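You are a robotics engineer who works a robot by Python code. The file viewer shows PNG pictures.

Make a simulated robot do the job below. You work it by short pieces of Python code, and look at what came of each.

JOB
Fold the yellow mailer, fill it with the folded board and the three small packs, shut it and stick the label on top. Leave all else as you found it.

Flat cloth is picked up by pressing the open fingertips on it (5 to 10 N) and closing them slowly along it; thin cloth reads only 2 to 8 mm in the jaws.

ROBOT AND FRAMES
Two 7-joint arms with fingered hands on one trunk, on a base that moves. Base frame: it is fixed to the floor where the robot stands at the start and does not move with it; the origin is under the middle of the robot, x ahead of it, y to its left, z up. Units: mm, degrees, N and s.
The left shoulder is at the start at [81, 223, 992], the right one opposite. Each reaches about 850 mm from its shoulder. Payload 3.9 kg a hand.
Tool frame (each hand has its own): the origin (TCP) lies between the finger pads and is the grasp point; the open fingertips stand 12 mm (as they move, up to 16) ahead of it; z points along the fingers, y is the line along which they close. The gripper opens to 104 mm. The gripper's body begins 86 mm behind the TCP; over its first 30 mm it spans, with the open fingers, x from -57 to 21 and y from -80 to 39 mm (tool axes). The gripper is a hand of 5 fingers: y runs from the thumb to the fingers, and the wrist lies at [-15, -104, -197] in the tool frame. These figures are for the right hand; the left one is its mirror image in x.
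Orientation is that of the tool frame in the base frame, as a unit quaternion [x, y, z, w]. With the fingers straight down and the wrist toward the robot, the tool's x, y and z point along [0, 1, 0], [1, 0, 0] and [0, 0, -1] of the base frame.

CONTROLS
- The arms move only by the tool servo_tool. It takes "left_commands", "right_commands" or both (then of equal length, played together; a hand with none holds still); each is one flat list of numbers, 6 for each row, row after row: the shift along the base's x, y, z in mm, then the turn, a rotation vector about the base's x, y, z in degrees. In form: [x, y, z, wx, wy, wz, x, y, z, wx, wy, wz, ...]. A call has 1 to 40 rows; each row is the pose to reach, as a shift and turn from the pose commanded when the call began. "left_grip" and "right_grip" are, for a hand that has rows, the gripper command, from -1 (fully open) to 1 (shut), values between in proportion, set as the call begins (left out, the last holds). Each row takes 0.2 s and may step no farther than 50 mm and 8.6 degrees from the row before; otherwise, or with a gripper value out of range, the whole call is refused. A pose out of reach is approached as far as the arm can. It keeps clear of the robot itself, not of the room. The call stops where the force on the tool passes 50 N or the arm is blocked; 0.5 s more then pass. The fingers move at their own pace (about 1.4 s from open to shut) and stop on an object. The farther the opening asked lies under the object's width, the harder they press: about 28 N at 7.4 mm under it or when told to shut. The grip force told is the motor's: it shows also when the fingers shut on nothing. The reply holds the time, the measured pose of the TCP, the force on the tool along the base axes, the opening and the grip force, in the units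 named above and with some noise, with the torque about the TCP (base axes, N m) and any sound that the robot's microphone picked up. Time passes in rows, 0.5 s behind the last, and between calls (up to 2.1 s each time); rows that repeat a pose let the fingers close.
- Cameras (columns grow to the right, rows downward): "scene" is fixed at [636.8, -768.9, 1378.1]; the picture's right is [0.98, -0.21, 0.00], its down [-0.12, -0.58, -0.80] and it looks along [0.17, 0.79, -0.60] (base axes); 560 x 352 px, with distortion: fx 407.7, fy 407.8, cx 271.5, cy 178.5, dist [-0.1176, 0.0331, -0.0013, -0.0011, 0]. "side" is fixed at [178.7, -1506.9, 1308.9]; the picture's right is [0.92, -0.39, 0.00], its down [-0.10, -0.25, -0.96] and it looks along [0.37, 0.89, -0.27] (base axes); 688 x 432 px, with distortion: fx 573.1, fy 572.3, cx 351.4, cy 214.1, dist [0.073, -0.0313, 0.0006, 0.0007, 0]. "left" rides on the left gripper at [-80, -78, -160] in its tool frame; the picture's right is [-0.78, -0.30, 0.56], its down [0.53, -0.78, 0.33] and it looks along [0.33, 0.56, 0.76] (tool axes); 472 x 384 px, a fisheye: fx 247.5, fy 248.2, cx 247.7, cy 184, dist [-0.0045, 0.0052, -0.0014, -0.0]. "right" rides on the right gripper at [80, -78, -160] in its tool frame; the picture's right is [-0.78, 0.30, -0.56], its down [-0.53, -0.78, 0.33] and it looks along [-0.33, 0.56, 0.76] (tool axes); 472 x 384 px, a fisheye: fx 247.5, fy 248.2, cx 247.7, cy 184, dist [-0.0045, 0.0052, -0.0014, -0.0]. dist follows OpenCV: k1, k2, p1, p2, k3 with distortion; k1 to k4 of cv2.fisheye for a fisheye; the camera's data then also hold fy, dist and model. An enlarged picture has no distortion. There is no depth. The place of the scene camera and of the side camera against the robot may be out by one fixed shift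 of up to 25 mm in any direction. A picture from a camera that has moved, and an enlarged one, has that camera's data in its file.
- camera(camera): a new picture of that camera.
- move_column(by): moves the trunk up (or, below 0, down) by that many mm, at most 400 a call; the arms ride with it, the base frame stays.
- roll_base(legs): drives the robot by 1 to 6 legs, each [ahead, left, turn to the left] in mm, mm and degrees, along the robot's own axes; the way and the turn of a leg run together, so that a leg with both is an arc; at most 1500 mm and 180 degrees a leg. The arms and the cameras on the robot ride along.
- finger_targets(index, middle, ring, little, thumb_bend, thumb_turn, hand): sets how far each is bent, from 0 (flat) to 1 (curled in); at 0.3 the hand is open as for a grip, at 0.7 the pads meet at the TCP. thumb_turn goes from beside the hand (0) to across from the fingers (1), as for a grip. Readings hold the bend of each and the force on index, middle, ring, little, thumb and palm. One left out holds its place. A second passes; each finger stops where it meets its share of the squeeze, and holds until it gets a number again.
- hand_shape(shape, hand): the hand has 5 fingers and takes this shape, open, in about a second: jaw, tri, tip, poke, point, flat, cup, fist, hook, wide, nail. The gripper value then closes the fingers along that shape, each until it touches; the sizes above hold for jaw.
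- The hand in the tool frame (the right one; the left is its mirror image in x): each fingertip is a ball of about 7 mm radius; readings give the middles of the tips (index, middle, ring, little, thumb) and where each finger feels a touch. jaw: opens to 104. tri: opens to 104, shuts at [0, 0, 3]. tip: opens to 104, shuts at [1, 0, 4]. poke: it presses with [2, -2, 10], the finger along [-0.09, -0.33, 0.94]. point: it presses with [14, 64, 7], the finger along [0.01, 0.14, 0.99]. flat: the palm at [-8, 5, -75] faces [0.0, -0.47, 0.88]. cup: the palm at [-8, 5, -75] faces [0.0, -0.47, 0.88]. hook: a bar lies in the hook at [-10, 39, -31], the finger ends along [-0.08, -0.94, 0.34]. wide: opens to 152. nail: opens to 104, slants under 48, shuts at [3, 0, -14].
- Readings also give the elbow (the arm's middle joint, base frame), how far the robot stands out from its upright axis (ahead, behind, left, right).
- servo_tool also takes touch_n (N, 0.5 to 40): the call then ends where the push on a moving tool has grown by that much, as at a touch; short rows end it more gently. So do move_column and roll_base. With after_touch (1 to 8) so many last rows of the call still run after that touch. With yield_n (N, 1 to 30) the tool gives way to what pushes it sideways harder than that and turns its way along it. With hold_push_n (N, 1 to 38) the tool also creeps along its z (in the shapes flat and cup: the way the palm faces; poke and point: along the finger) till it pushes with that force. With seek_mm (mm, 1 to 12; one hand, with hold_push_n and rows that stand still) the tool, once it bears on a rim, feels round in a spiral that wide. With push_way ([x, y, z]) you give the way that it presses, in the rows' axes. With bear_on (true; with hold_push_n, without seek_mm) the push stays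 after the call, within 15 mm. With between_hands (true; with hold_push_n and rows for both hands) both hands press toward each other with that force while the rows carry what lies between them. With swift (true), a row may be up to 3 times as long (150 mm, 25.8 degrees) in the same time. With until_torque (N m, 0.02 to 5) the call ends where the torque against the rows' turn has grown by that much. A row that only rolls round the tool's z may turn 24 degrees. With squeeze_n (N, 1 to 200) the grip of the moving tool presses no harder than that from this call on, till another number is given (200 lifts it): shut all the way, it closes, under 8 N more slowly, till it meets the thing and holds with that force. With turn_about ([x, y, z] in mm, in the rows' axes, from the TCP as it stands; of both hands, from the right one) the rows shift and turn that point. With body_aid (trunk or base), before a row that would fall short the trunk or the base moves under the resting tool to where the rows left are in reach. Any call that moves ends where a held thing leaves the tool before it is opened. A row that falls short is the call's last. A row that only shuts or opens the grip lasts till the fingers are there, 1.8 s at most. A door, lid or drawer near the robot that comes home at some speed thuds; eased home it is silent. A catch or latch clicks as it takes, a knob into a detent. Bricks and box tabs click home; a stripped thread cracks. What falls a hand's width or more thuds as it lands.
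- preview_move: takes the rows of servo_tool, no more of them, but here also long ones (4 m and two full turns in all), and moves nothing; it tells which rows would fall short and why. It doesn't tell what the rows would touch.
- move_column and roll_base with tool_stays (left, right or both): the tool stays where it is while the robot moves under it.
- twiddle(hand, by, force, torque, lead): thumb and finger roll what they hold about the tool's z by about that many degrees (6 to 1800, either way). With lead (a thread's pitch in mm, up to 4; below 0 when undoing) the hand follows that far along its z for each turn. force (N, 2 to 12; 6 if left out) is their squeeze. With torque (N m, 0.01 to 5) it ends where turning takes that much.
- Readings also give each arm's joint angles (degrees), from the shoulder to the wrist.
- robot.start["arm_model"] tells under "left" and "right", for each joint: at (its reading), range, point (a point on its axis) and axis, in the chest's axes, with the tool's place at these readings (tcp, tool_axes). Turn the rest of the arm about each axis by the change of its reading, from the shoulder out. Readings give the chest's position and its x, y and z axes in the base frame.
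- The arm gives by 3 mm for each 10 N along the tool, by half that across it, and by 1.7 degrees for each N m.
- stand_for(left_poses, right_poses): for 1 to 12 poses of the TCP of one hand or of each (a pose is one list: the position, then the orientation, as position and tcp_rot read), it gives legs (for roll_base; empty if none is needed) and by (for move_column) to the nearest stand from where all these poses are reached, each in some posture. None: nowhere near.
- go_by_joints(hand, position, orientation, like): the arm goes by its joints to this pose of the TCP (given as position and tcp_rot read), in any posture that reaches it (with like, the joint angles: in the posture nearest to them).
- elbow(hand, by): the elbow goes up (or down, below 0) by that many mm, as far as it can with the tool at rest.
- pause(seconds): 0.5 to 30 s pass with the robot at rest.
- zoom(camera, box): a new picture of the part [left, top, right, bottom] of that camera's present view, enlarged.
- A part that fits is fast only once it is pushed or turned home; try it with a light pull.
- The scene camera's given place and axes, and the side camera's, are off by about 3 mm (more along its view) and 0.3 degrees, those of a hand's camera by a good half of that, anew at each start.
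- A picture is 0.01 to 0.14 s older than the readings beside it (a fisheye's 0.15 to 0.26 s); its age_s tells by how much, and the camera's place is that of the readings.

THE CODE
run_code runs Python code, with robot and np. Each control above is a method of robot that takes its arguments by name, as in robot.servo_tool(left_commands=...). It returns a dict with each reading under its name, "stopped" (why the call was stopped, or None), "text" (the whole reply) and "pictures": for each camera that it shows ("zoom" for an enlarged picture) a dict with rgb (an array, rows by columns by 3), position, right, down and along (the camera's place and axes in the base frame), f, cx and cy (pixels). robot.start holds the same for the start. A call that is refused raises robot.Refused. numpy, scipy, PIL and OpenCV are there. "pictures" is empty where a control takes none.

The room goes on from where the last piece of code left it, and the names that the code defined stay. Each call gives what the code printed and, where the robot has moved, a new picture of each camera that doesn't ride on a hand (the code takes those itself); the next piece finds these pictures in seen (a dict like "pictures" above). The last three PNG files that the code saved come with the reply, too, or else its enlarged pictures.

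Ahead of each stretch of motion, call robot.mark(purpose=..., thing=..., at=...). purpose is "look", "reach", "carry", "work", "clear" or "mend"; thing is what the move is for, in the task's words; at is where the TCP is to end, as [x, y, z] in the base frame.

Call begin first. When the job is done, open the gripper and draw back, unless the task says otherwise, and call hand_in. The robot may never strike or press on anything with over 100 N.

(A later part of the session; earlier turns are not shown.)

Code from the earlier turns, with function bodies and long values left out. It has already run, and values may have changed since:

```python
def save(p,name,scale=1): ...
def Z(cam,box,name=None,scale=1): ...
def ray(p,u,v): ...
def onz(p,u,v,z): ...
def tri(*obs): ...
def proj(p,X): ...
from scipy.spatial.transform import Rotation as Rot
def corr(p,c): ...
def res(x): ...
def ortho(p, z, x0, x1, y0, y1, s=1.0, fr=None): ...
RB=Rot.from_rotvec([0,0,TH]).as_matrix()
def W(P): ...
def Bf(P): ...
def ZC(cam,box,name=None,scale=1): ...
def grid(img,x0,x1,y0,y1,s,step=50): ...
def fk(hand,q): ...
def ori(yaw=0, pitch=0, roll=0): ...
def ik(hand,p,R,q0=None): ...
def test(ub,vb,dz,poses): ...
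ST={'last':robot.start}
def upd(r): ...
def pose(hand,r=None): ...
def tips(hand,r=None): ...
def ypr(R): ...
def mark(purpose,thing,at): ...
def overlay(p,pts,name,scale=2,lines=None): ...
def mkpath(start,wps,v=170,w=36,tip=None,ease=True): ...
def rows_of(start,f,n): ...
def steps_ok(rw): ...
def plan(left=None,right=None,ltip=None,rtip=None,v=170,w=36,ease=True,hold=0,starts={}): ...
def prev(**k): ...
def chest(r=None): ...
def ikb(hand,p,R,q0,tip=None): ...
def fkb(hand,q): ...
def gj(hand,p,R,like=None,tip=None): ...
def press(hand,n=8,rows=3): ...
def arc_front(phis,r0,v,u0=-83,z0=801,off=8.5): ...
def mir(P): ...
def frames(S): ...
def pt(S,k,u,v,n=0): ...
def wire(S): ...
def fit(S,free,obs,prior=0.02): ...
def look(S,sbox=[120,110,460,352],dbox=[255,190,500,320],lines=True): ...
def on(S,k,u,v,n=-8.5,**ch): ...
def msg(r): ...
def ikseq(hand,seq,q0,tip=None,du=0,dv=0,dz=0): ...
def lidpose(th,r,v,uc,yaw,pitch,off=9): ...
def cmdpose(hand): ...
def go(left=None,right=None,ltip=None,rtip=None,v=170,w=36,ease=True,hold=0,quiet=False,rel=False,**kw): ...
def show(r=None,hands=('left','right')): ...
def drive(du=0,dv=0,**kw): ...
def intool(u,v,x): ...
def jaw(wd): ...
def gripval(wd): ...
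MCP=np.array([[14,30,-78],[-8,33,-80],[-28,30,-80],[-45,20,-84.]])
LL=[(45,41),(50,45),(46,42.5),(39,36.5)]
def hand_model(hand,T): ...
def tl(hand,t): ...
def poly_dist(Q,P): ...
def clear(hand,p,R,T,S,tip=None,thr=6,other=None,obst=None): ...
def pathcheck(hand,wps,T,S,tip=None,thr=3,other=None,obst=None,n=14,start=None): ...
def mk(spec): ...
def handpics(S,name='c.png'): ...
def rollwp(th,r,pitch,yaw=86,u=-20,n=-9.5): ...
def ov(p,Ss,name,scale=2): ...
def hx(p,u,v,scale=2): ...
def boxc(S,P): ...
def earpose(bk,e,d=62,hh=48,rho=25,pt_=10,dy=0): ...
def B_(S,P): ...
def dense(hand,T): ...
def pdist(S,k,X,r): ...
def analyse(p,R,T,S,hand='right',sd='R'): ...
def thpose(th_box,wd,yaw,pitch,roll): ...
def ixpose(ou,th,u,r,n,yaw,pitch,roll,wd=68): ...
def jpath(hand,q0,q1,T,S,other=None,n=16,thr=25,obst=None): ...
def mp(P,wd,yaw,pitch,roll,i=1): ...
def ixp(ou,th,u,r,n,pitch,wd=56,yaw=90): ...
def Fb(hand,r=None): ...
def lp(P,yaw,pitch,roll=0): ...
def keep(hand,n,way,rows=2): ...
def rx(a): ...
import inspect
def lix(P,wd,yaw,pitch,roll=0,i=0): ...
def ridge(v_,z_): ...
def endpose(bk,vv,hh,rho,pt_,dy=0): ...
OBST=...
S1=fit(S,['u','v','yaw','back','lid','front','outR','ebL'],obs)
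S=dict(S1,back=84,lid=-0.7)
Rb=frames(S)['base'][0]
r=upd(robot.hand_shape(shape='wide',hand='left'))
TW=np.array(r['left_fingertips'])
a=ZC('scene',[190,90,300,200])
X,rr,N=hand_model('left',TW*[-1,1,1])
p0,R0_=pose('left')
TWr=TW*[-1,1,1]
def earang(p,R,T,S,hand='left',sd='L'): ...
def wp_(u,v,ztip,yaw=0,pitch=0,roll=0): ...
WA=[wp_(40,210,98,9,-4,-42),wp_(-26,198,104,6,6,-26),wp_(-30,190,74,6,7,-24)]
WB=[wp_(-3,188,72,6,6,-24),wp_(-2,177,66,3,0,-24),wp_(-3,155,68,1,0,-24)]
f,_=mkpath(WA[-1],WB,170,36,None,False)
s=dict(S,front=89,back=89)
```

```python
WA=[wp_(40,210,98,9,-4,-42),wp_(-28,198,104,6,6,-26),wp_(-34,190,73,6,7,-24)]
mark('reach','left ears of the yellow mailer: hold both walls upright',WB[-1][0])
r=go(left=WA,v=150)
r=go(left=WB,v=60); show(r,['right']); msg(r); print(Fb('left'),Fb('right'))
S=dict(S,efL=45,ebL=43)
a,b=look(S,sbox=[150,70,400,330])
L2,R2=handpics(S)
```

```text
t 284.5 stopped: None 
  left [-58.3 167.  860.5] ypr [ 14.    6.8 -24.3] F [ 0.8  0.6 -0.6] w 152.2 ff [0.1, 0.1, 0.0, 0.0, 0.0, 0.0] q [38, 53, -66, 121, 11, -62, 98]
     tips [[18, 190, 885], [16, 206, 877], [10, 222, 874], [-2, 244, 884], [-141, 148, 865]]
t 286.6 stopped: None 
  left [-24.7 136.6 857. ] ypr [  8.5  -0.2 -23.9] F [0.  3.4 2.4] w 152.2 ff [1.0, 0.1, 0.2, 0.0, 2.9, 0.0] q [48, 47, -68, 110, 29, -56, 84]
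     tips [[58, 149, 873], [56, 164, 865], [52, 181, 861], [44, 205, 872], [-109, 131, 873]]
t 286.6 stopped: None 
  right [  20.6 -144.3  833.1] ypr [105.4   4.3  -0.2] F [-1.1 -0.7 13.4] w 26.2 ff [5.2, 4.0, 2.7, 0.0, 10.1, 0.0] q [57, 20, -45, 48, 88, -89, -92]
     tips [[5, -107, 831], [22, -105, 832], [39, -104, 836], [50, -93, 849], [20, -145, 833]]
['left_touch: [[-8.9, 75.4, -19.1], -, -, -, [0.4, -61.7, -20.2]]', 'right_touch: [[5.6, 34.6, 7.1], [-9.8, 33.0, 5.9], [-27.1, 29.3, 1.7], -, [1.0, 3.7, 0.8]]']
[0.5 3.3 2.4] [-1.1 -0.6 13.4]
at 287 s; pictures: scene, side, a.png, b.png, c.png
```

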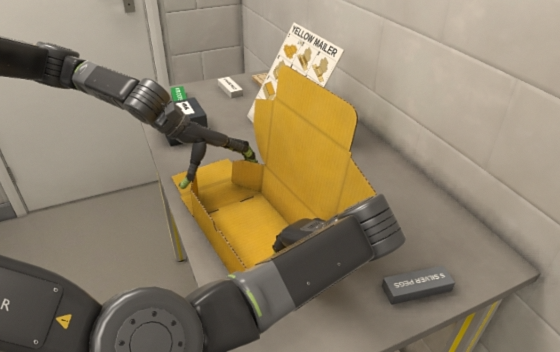

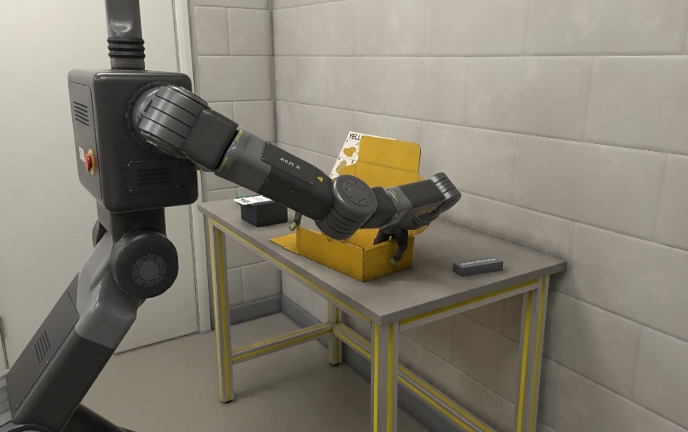

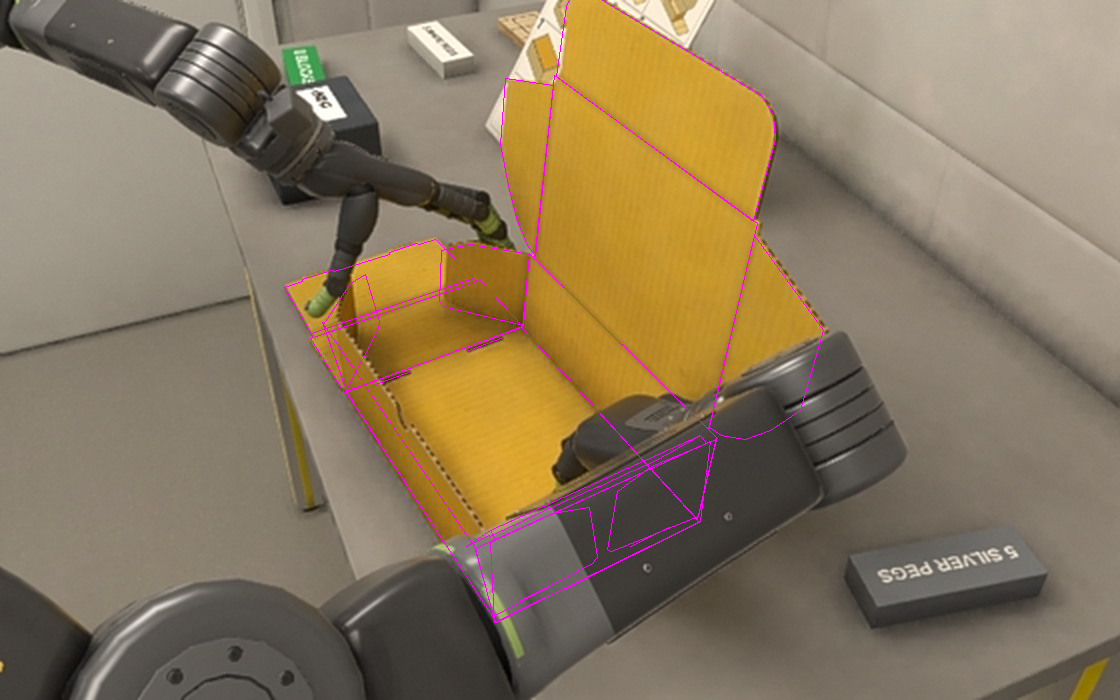

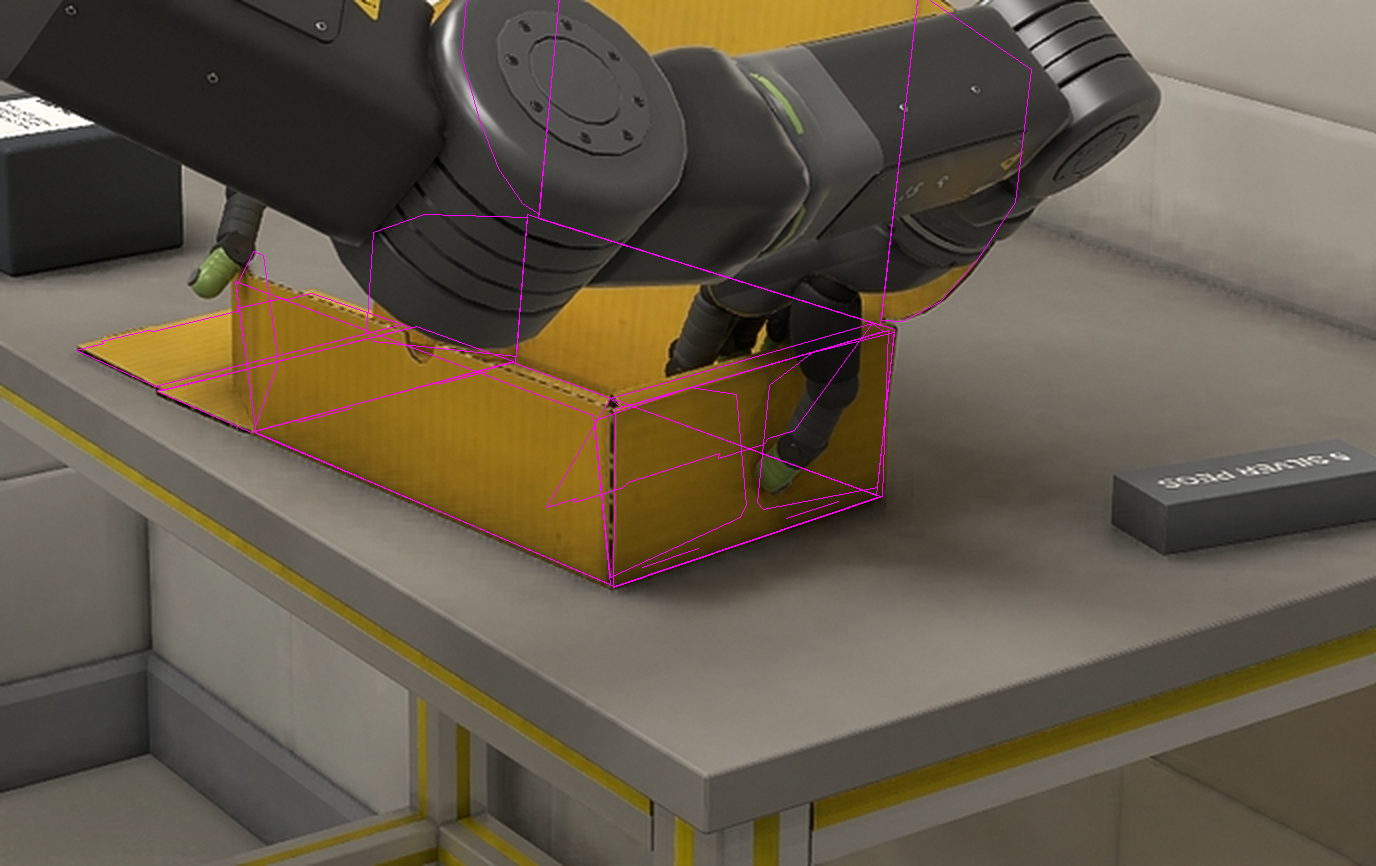

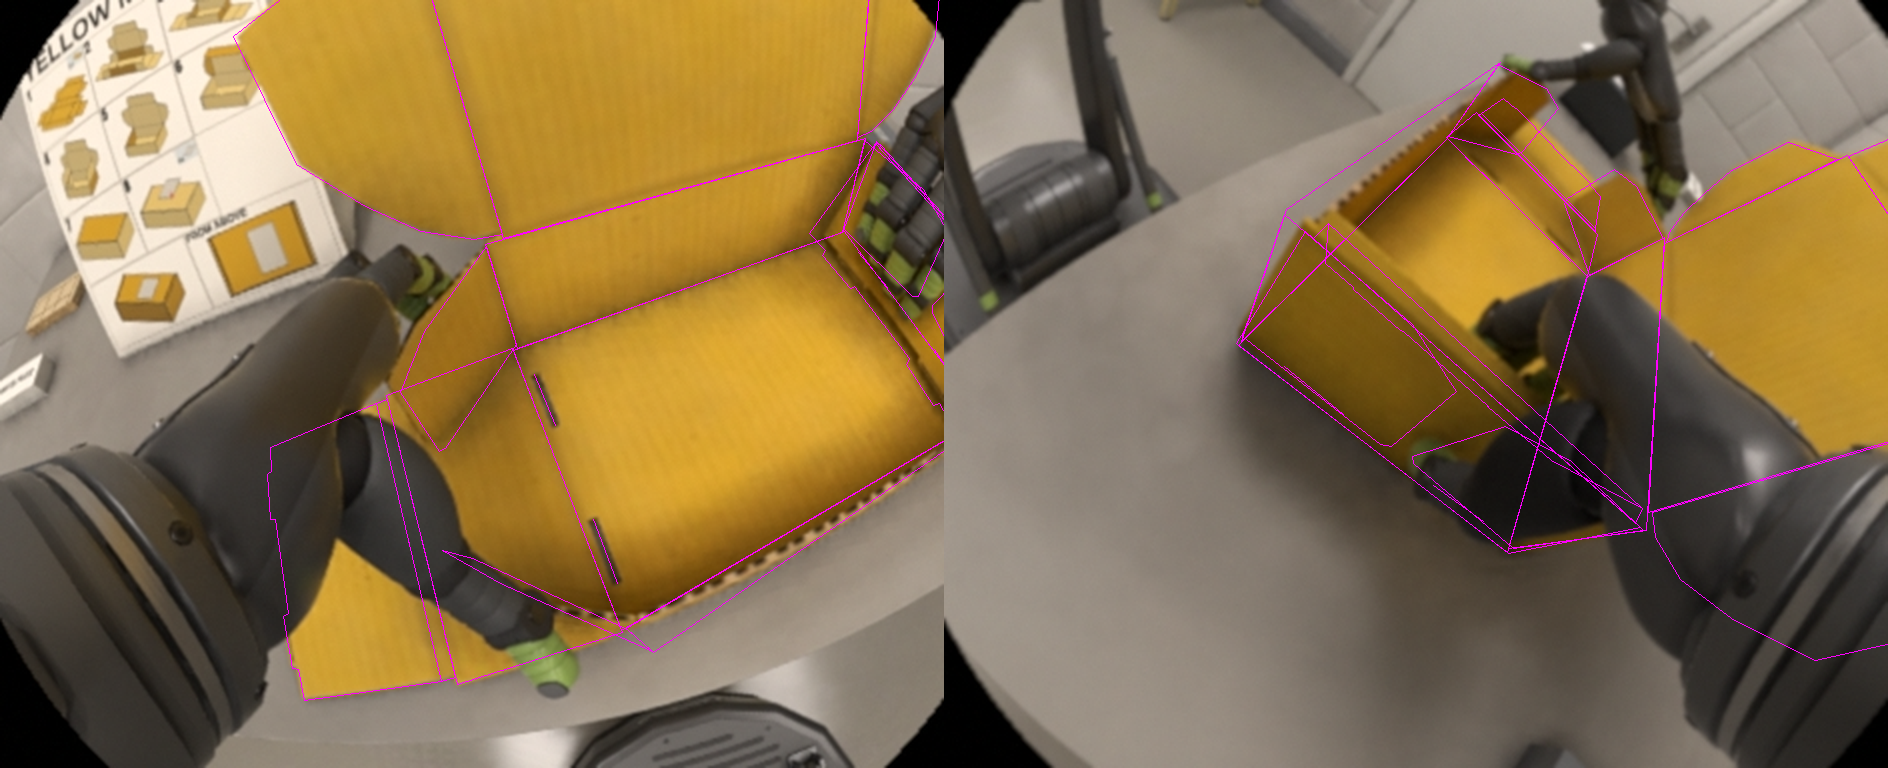

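```python
S=dict(S,front=91,efL=38,rollR=158)
print(boxc(S,tips('right')).round(1))
mark('work','right inner wall of the yellow mailer: ease it to free the back ear',pose('right')[0]+[0,0,16])
r=upd(robot.finger_targets(index=0.42,middle=0.43,ring=0.455,thumb_bend=0.785,hand='right')); msg(r); print(r['right_bend'],r['right_finger forces'],Fb('right'),Fb('left'),boxc(S,tips('right')).round())
p0,R0_=pose('right')
r=go(right=[(np.r_[p0[:2],849.5],R0_)],v=22); msg(r); print(r['right_bend'],r['right_finger forces'],r['left_finger forces'],Fb('right'),Fb('left'),boxc(S,tips('right')).round())
S=dict(S,rollR=147)
a,b=look(S,sbox=[150,70,400,330])
L2,R2=handpics(S)
```

```text
[[  -5.1  -94.3   30. ]
 [  11.5  -94.6   30.8]
 [  28.3  -95.6   34.9]
 [  41.3  -86.6   47.8]
 [   4.3 -134.1   31.9]]
['left_mean force: [-1.29, 3.64, 2.15]', 'left_touch: [[-9.5, 75.3, -19.2], -, -, -, [1.1, -61.4, -20.0]]', 'right_mean force: [2.16, -5.22, 8.81]', 'right_touch: [[6.5, 41.1, 6.1], [-10.0, 39.6, 5.7], [-26.9, 35.6, 2.0], -, [1.6, 8.8, -1.3]]']
[0.4, 0.41, 0.44, 0.45, 0.78, 1.0] [3.1, 0.9, 0.5, 0.0, 11.4, 0.1] [ 0.4 -5.6  8.8] [-0.1  3.9  2.2] [[  -6.  -93.   27.]
 [  11.  -92.   27.]
 [  28.  -95.   31.]
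 [  42.  -92.   43.]
 [   2. -135.   30.]]
t 289.7 stopped: None 
  right [  20.7 -149.6  848.9] ypr [105.4   3.2   0.4] F [ 0.8 -2.9 -1.4] w 26.0 ff [2.1, 0.3, 0.0, 0.0, 6.1, 0.0] q [58, 22, -45, 51, 88, -91, -89]
     tips [[4, -108, 847], [20, -104, 846], [37, -103, 850], [50, -98, 863], [17, -146, 851]]
['left_touch: [[-9.2, 76.1, -18.4], -, -, -, [1.9, -63.1, -19.8]]', 'right_touch: [[6.3, 38.9, 6.2], -, -, -, [2.7, 8.5, -0.8]]']
[0.41, 0.42, 0.45, 0.45, 0.79, 1.0] [2.1, 0.3, 0.0, 0.0, 6.1, 0.0] [1.3, 0.0, 0.0, 0.0, 4.9, 0.1] [ 0.4 -3.  -1.4] [-0.2  4.2  3.8] [[  -6.  -95.   46.]
 [   9.  -93.   45.]
 [  27.  -94.   49.]
 [  41.  -92.   62.]
 [   2. -135.   50.]]
at 290 s; pictures: scene, side, a.png, b.png, c.png
```

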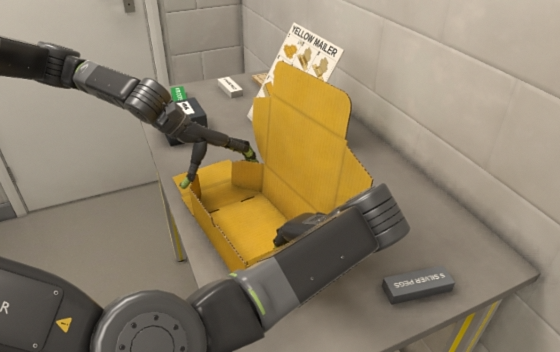

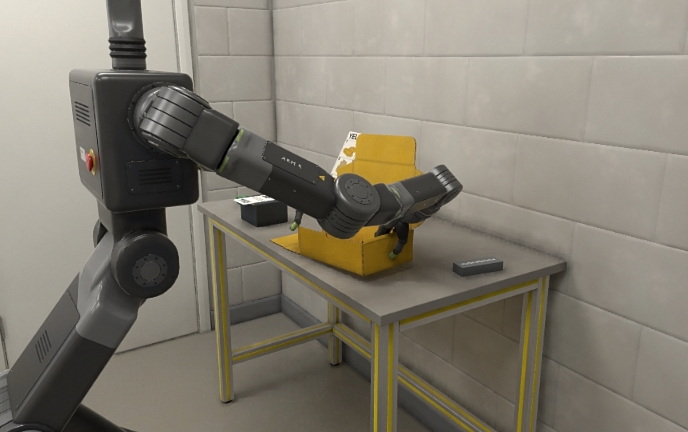

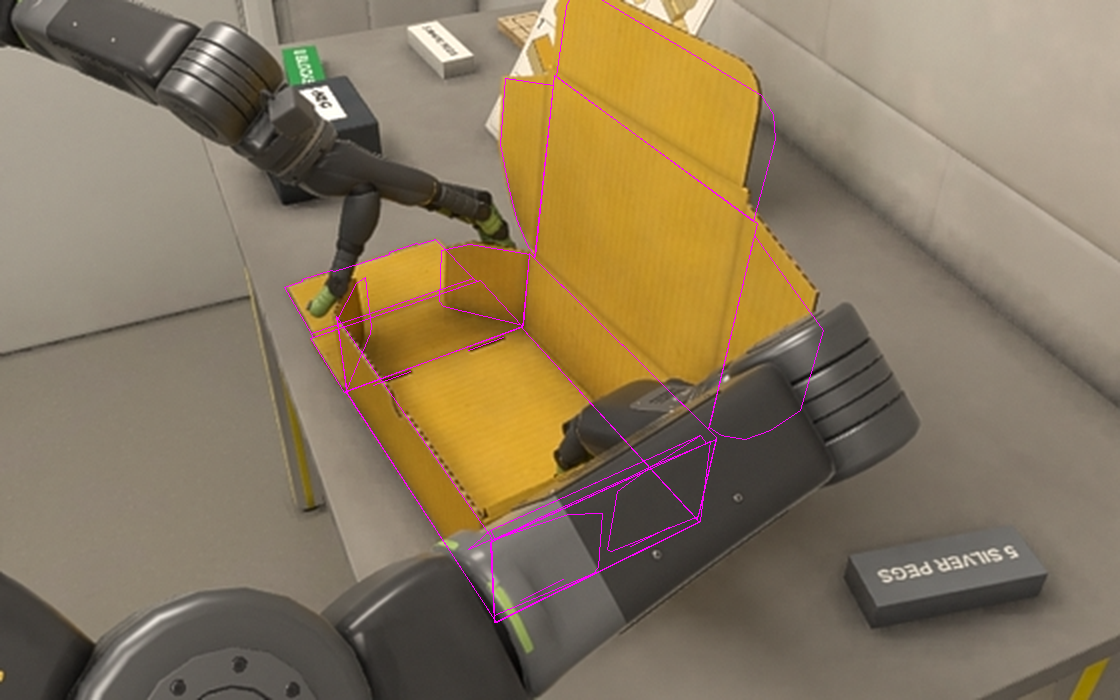

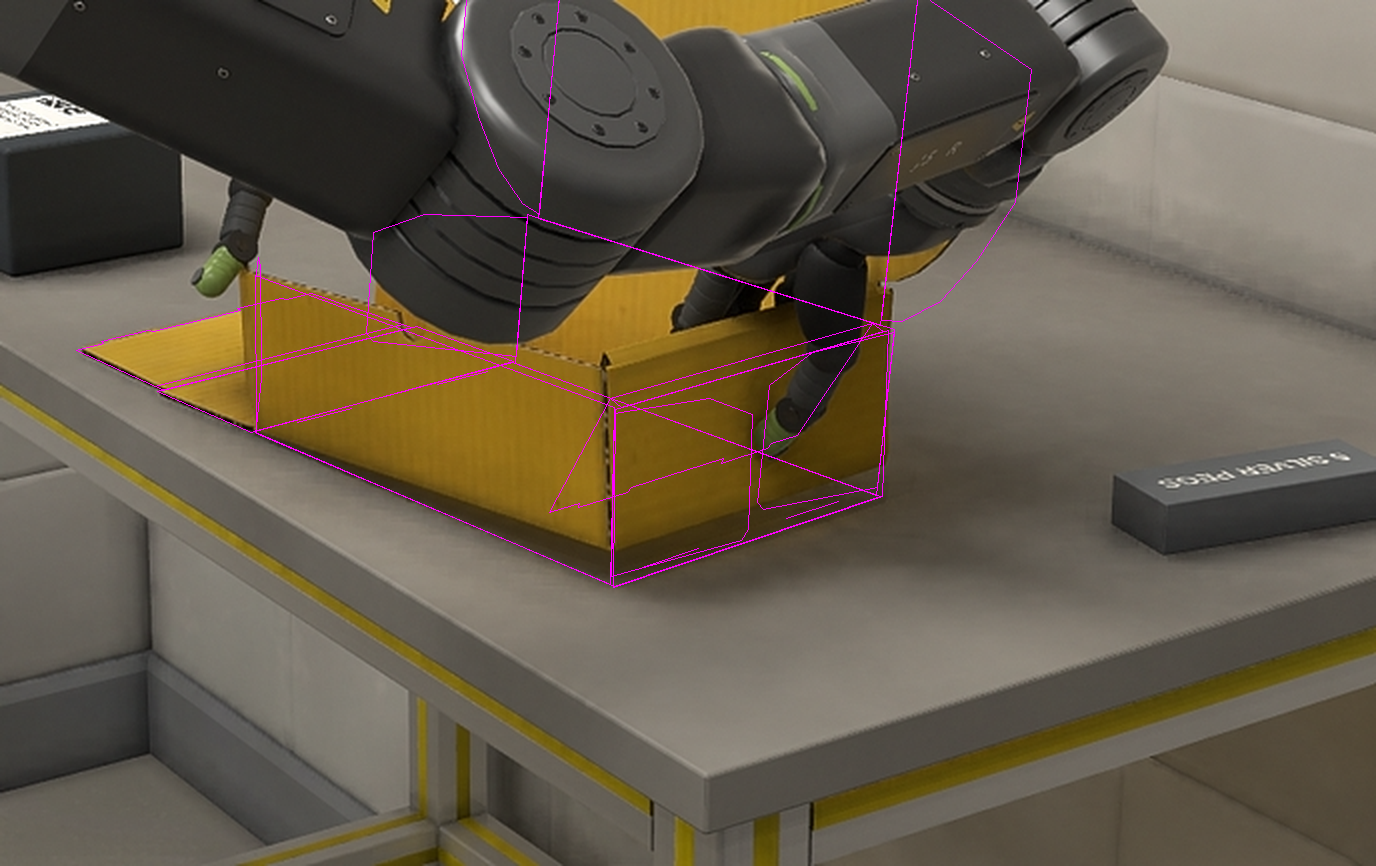

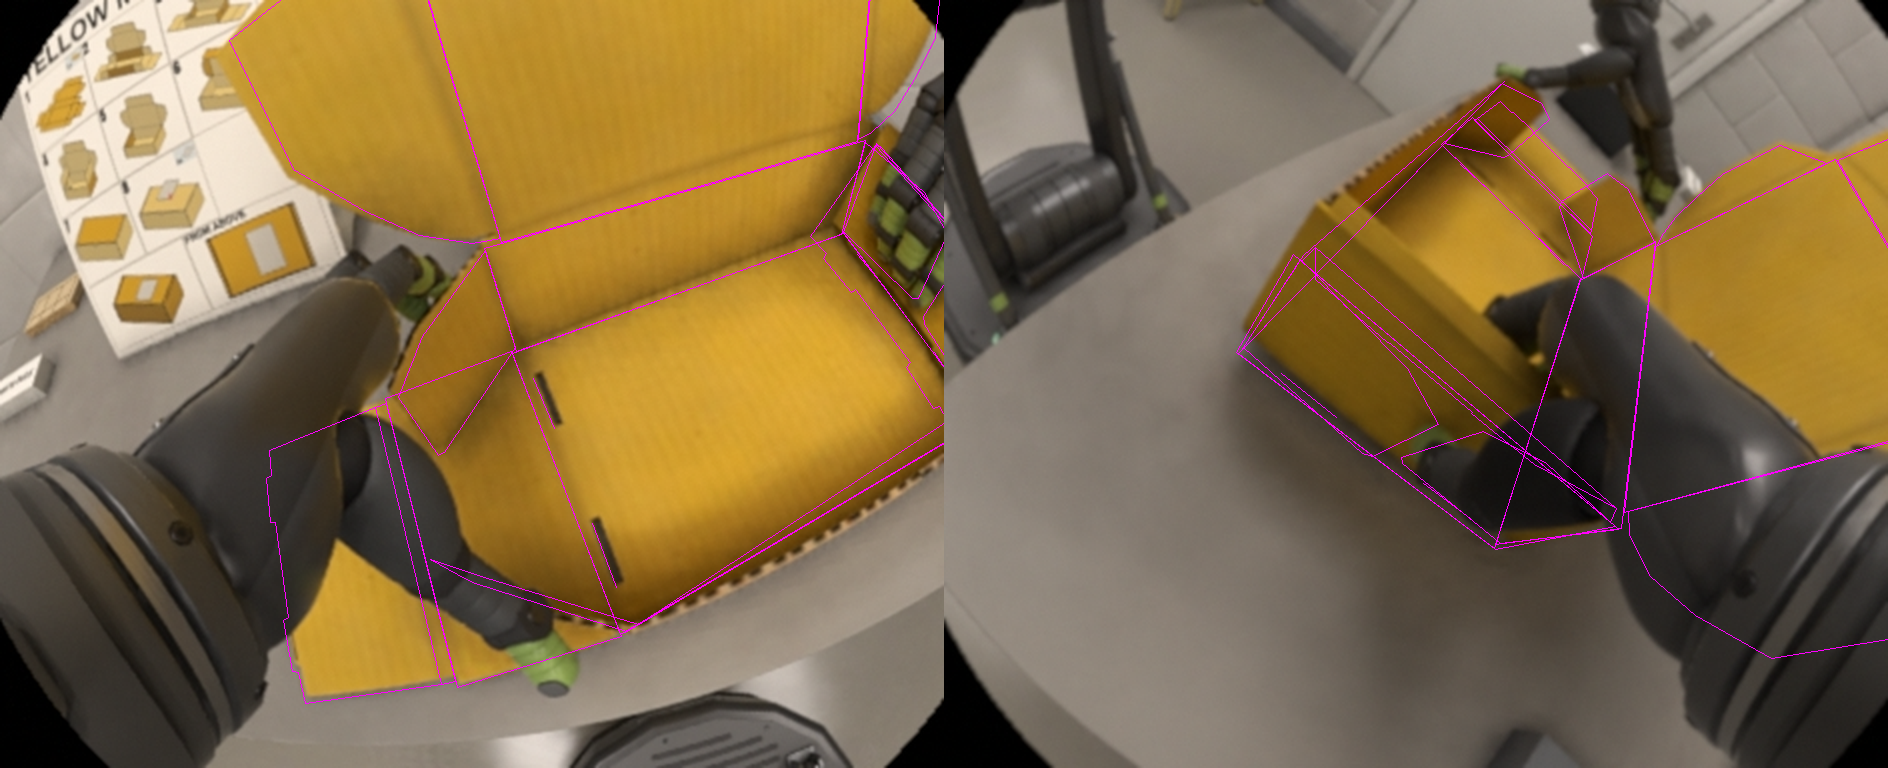

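```python
p0,R0_=pose('right'); pl,Rl=pose('left'); TL=np.array(ST['last']['left_fingertips']); th=pl+Rl@TL[4]
Rl1=Rot.from_euler('z',-2.8,degrees=True).as_matrix()@Rl
mark('work','back wall of the yellow mailer: stand it upright',pl+Rb@[0,-4,0])
r=go(right=[(p0+Rb@[0,-1.0,-15],R0_)],left=[(th+Rb@[-1,0.5,0.5],Rl1)],ltip=TL[4],v=25,rel=True); msg(r)
print(r['right_bend'],r['right_finger forces'],r['left_finger forces'],Fb('right'),Fb('left'),boxc(S,tips('right')).round(),boxc(S,tips('left')).round())
r=upd(robot.finger_targets(index=0.385,middle=0.395,ring=0.42,little=0.42,hand='right')); msg(r)
print(r['right_bend'],r['right_finger forces'],r['left_finger forces'],Fb('right'),Fb('left'),boxc(S,tips('right')).round())
S=dict(S,rollR=153)
a,b=look(S,sbox=[150,70,400,330])
L2,R2=handpics(S)
```

```text
t 291.1 stopped: None 
  left [-23.3 131.6 856.2] ypr [  6.   -0.1 -23.8] F [1.3 3.3 2. ] w 151.7 ff [1.9, 0.0, 0.0, 0.0, 2.9, 0.1] q [48, 48, -69, 110, 31, -54, 82]
     tips [[58, 140, 871], [58, 156, 864], [55, 173, 861], [48, 197, 872], [-108, 128, 871]]
  right [  21.6 -151.9  834.8] ypr [105.3   3.5   0.4] F [ 1.  -4.1  0.5] w 24.2 ff [1.8, 1.5, 0.0, 0.0, 7.6, 0.1] q [57, 21, -45, 48, 87, -90, -91]
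     tips [[6, -112, 832], [20, -110, 833], [39, -107, 836], [51, -101, 849], [18, -149, 837]]
['left_touch: [[-9.6, 76.7, -17.4], -, -, -, [0.8, -61.9, -19.3]]', 'right_touch: [[6.2, 37.4, 5.5], [-8.5, 34.8, 6.0], -, -, [1.8, 9.6, -1.7]]']
[0.42, 0.44, 0.46, 0.45, 0.79, 1.0] [1.8, 1.5, 0.0, 0.0, 7.6, 0.1] [1.9, 0.0, 0.0, 0.0, 2.9, 0.1] [ 0.4 -4.1  0.5] [1.8 3.1 2. ] [[  -5.  -99.   31.]
 [   9.  -99.   32.]
 [  28.  -99.   35.]
 [  41.  -94.   48.]
 [   2. -137.   36.]] [[ 80. 143.  70.]
 [ 82. 159.  63.]
 [ 81. 176.  60.]
 [ 78. 201.  71.]
 [-86. 154.  70.]]
['left_mean force: [-0.85, 1.88, 2.5]', 'left_touch: [[-9.7, 76.7, -15.6], -, -, -, [1.0, -61.7, -20.3]]', 'right_mean force: [0.26, -1.43, -0.57]', 'right_touch: [-, [-8.8, 39.3, 5.3], -, -, [3.3, 6.3, 0.5]]']
[0.39, 0.42, 0.42, 0.43, 0.79, 1.0] [0.1, 1.4, 0.0, 0.1, 1.9, 0.1] [1.8, 0.0, 0.1, 0.1, 3.1, 0.1] [-0.2 -1.4 -0.6] [-0.2  2.1  2.5] [[  -6.  -92.   34.]
 [   9.  -94.   34.]
 [  25.  -92.   38.]
 [  41.  -90.   50.]
 [   1. -138.   34.]]
at 293 s; pictures: scene, side, a.png, b.png, c.png
```

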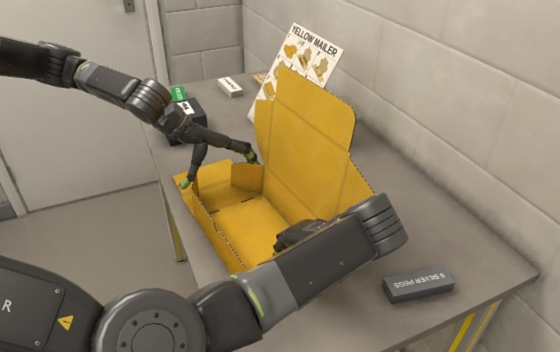

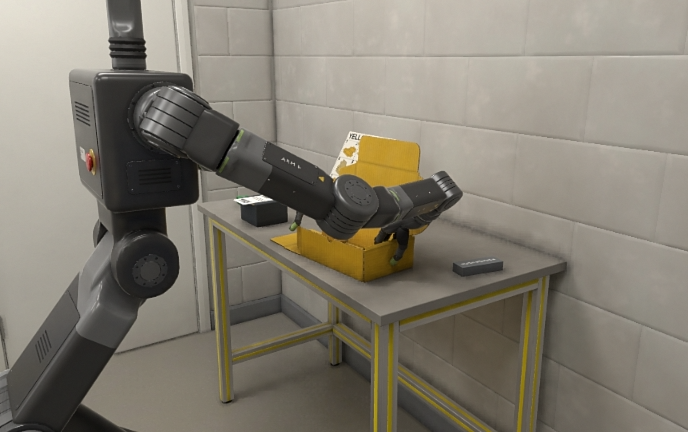

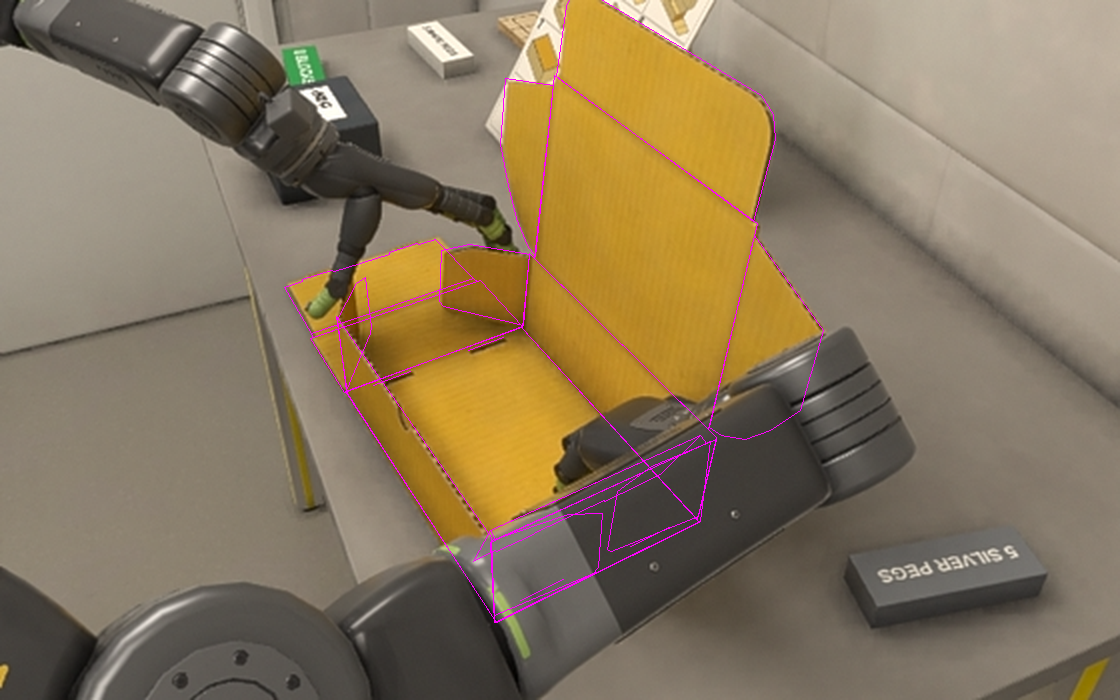

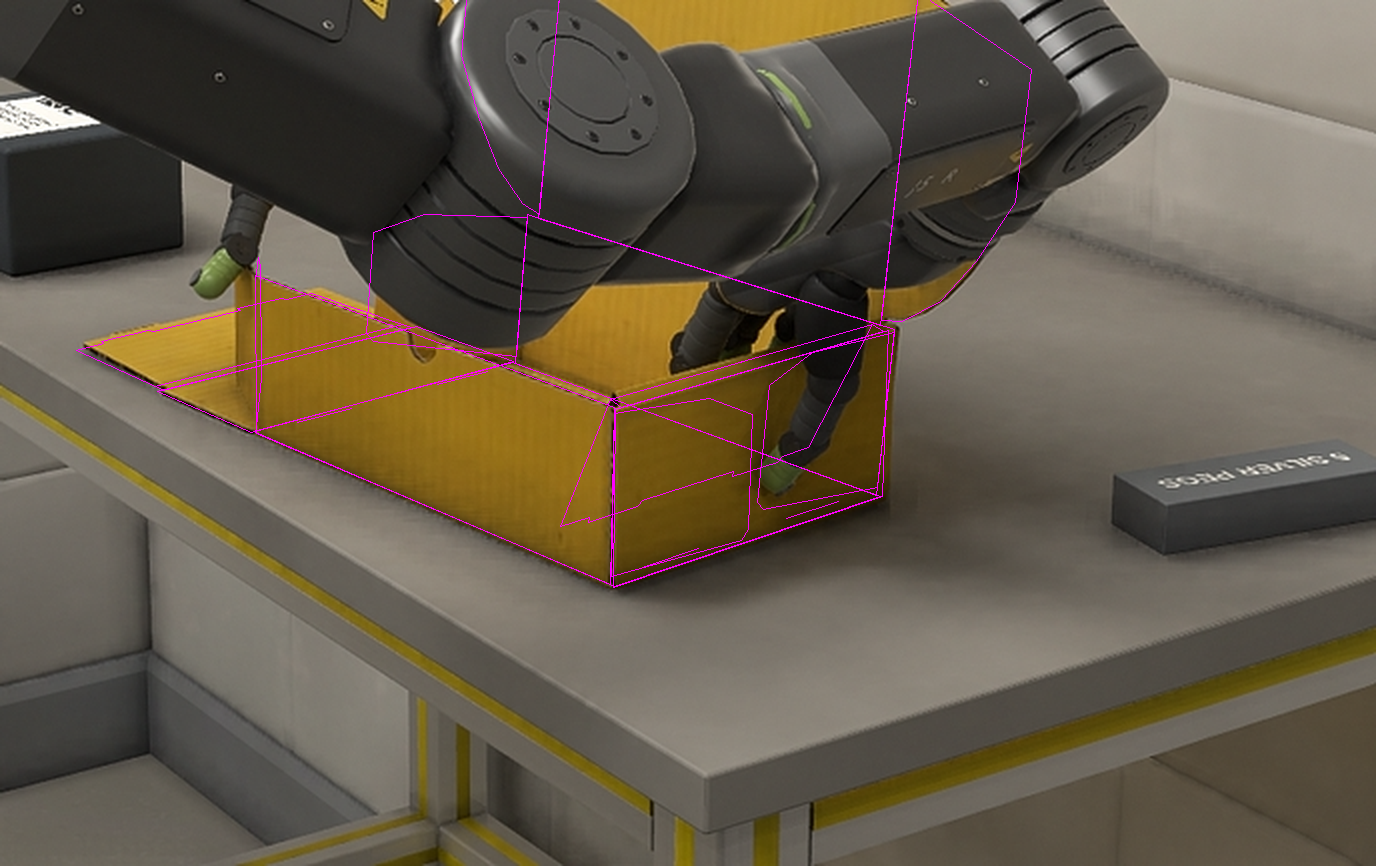

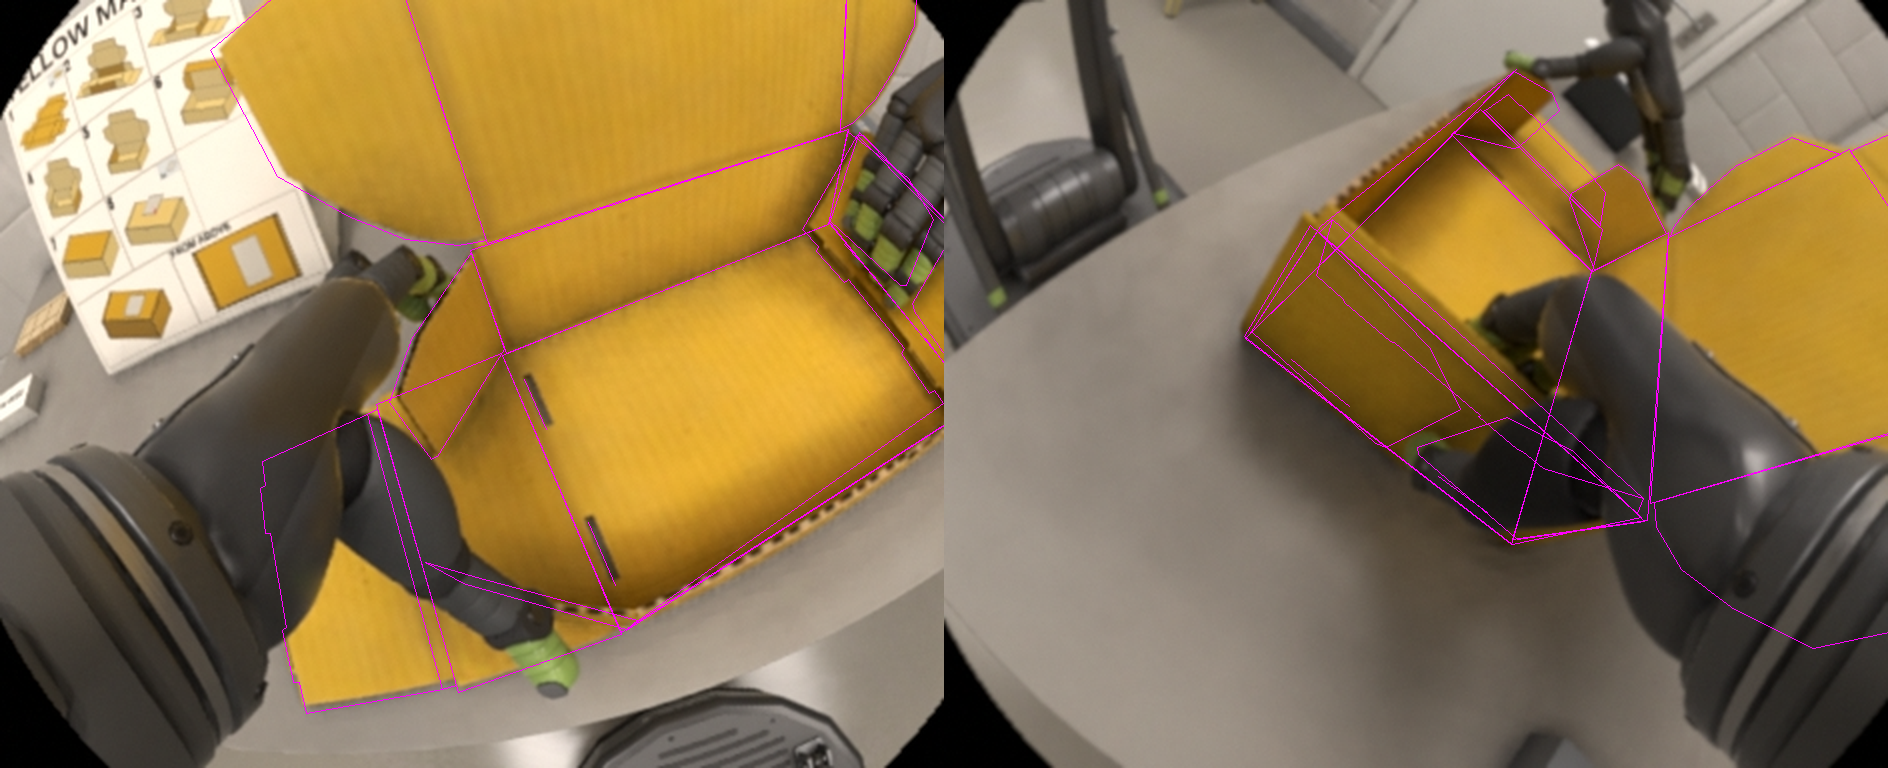

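```python
r=upd(robot.finger_targets(index=0.25,hand='left')); msg(r)
print(r['left_bend'],r['right_finger forces'],r['left_finger forces'],Fb('right'),Fb('left'),boxc(S,tips('left')).round())
a,b=look(S,sbox=[150,70,400,330])
L2,R2=handpics(S)
```

```text
['left_mean force: [-0.87, 1.23, 2.83]', 'left_touch: [[-10.5, 75.5, -12.7], -, -, -, [3.3, -59.7, -20.4]]', 'right_mean force: [-0.39, -0.98, -0.44]', 'right_touch: [-, [-8.7, 38.2, 5.6], -, -, [3.3, 7.1, 1.3]]']
[0.16, 0.16, 0.13, 0.0, 0.0, 1.0] [0.0, 1.3, 0.1, 0.0, 2.9, 0.0] [1.7, 0.0, 0.1, 0.1, 2.0, 0.0] [-0.7 -0.8 -0.4] [-0.4  1.4  2.8] [[ 77. 141.  68.]
 [ 81. 159.  63.]
 [ 81. 176.  59.]
 [ 77. 201.  70.]
 [-86. 157.  68.]]
at 294 s; pictures: scene, side, a.png, b.png, c.png
```

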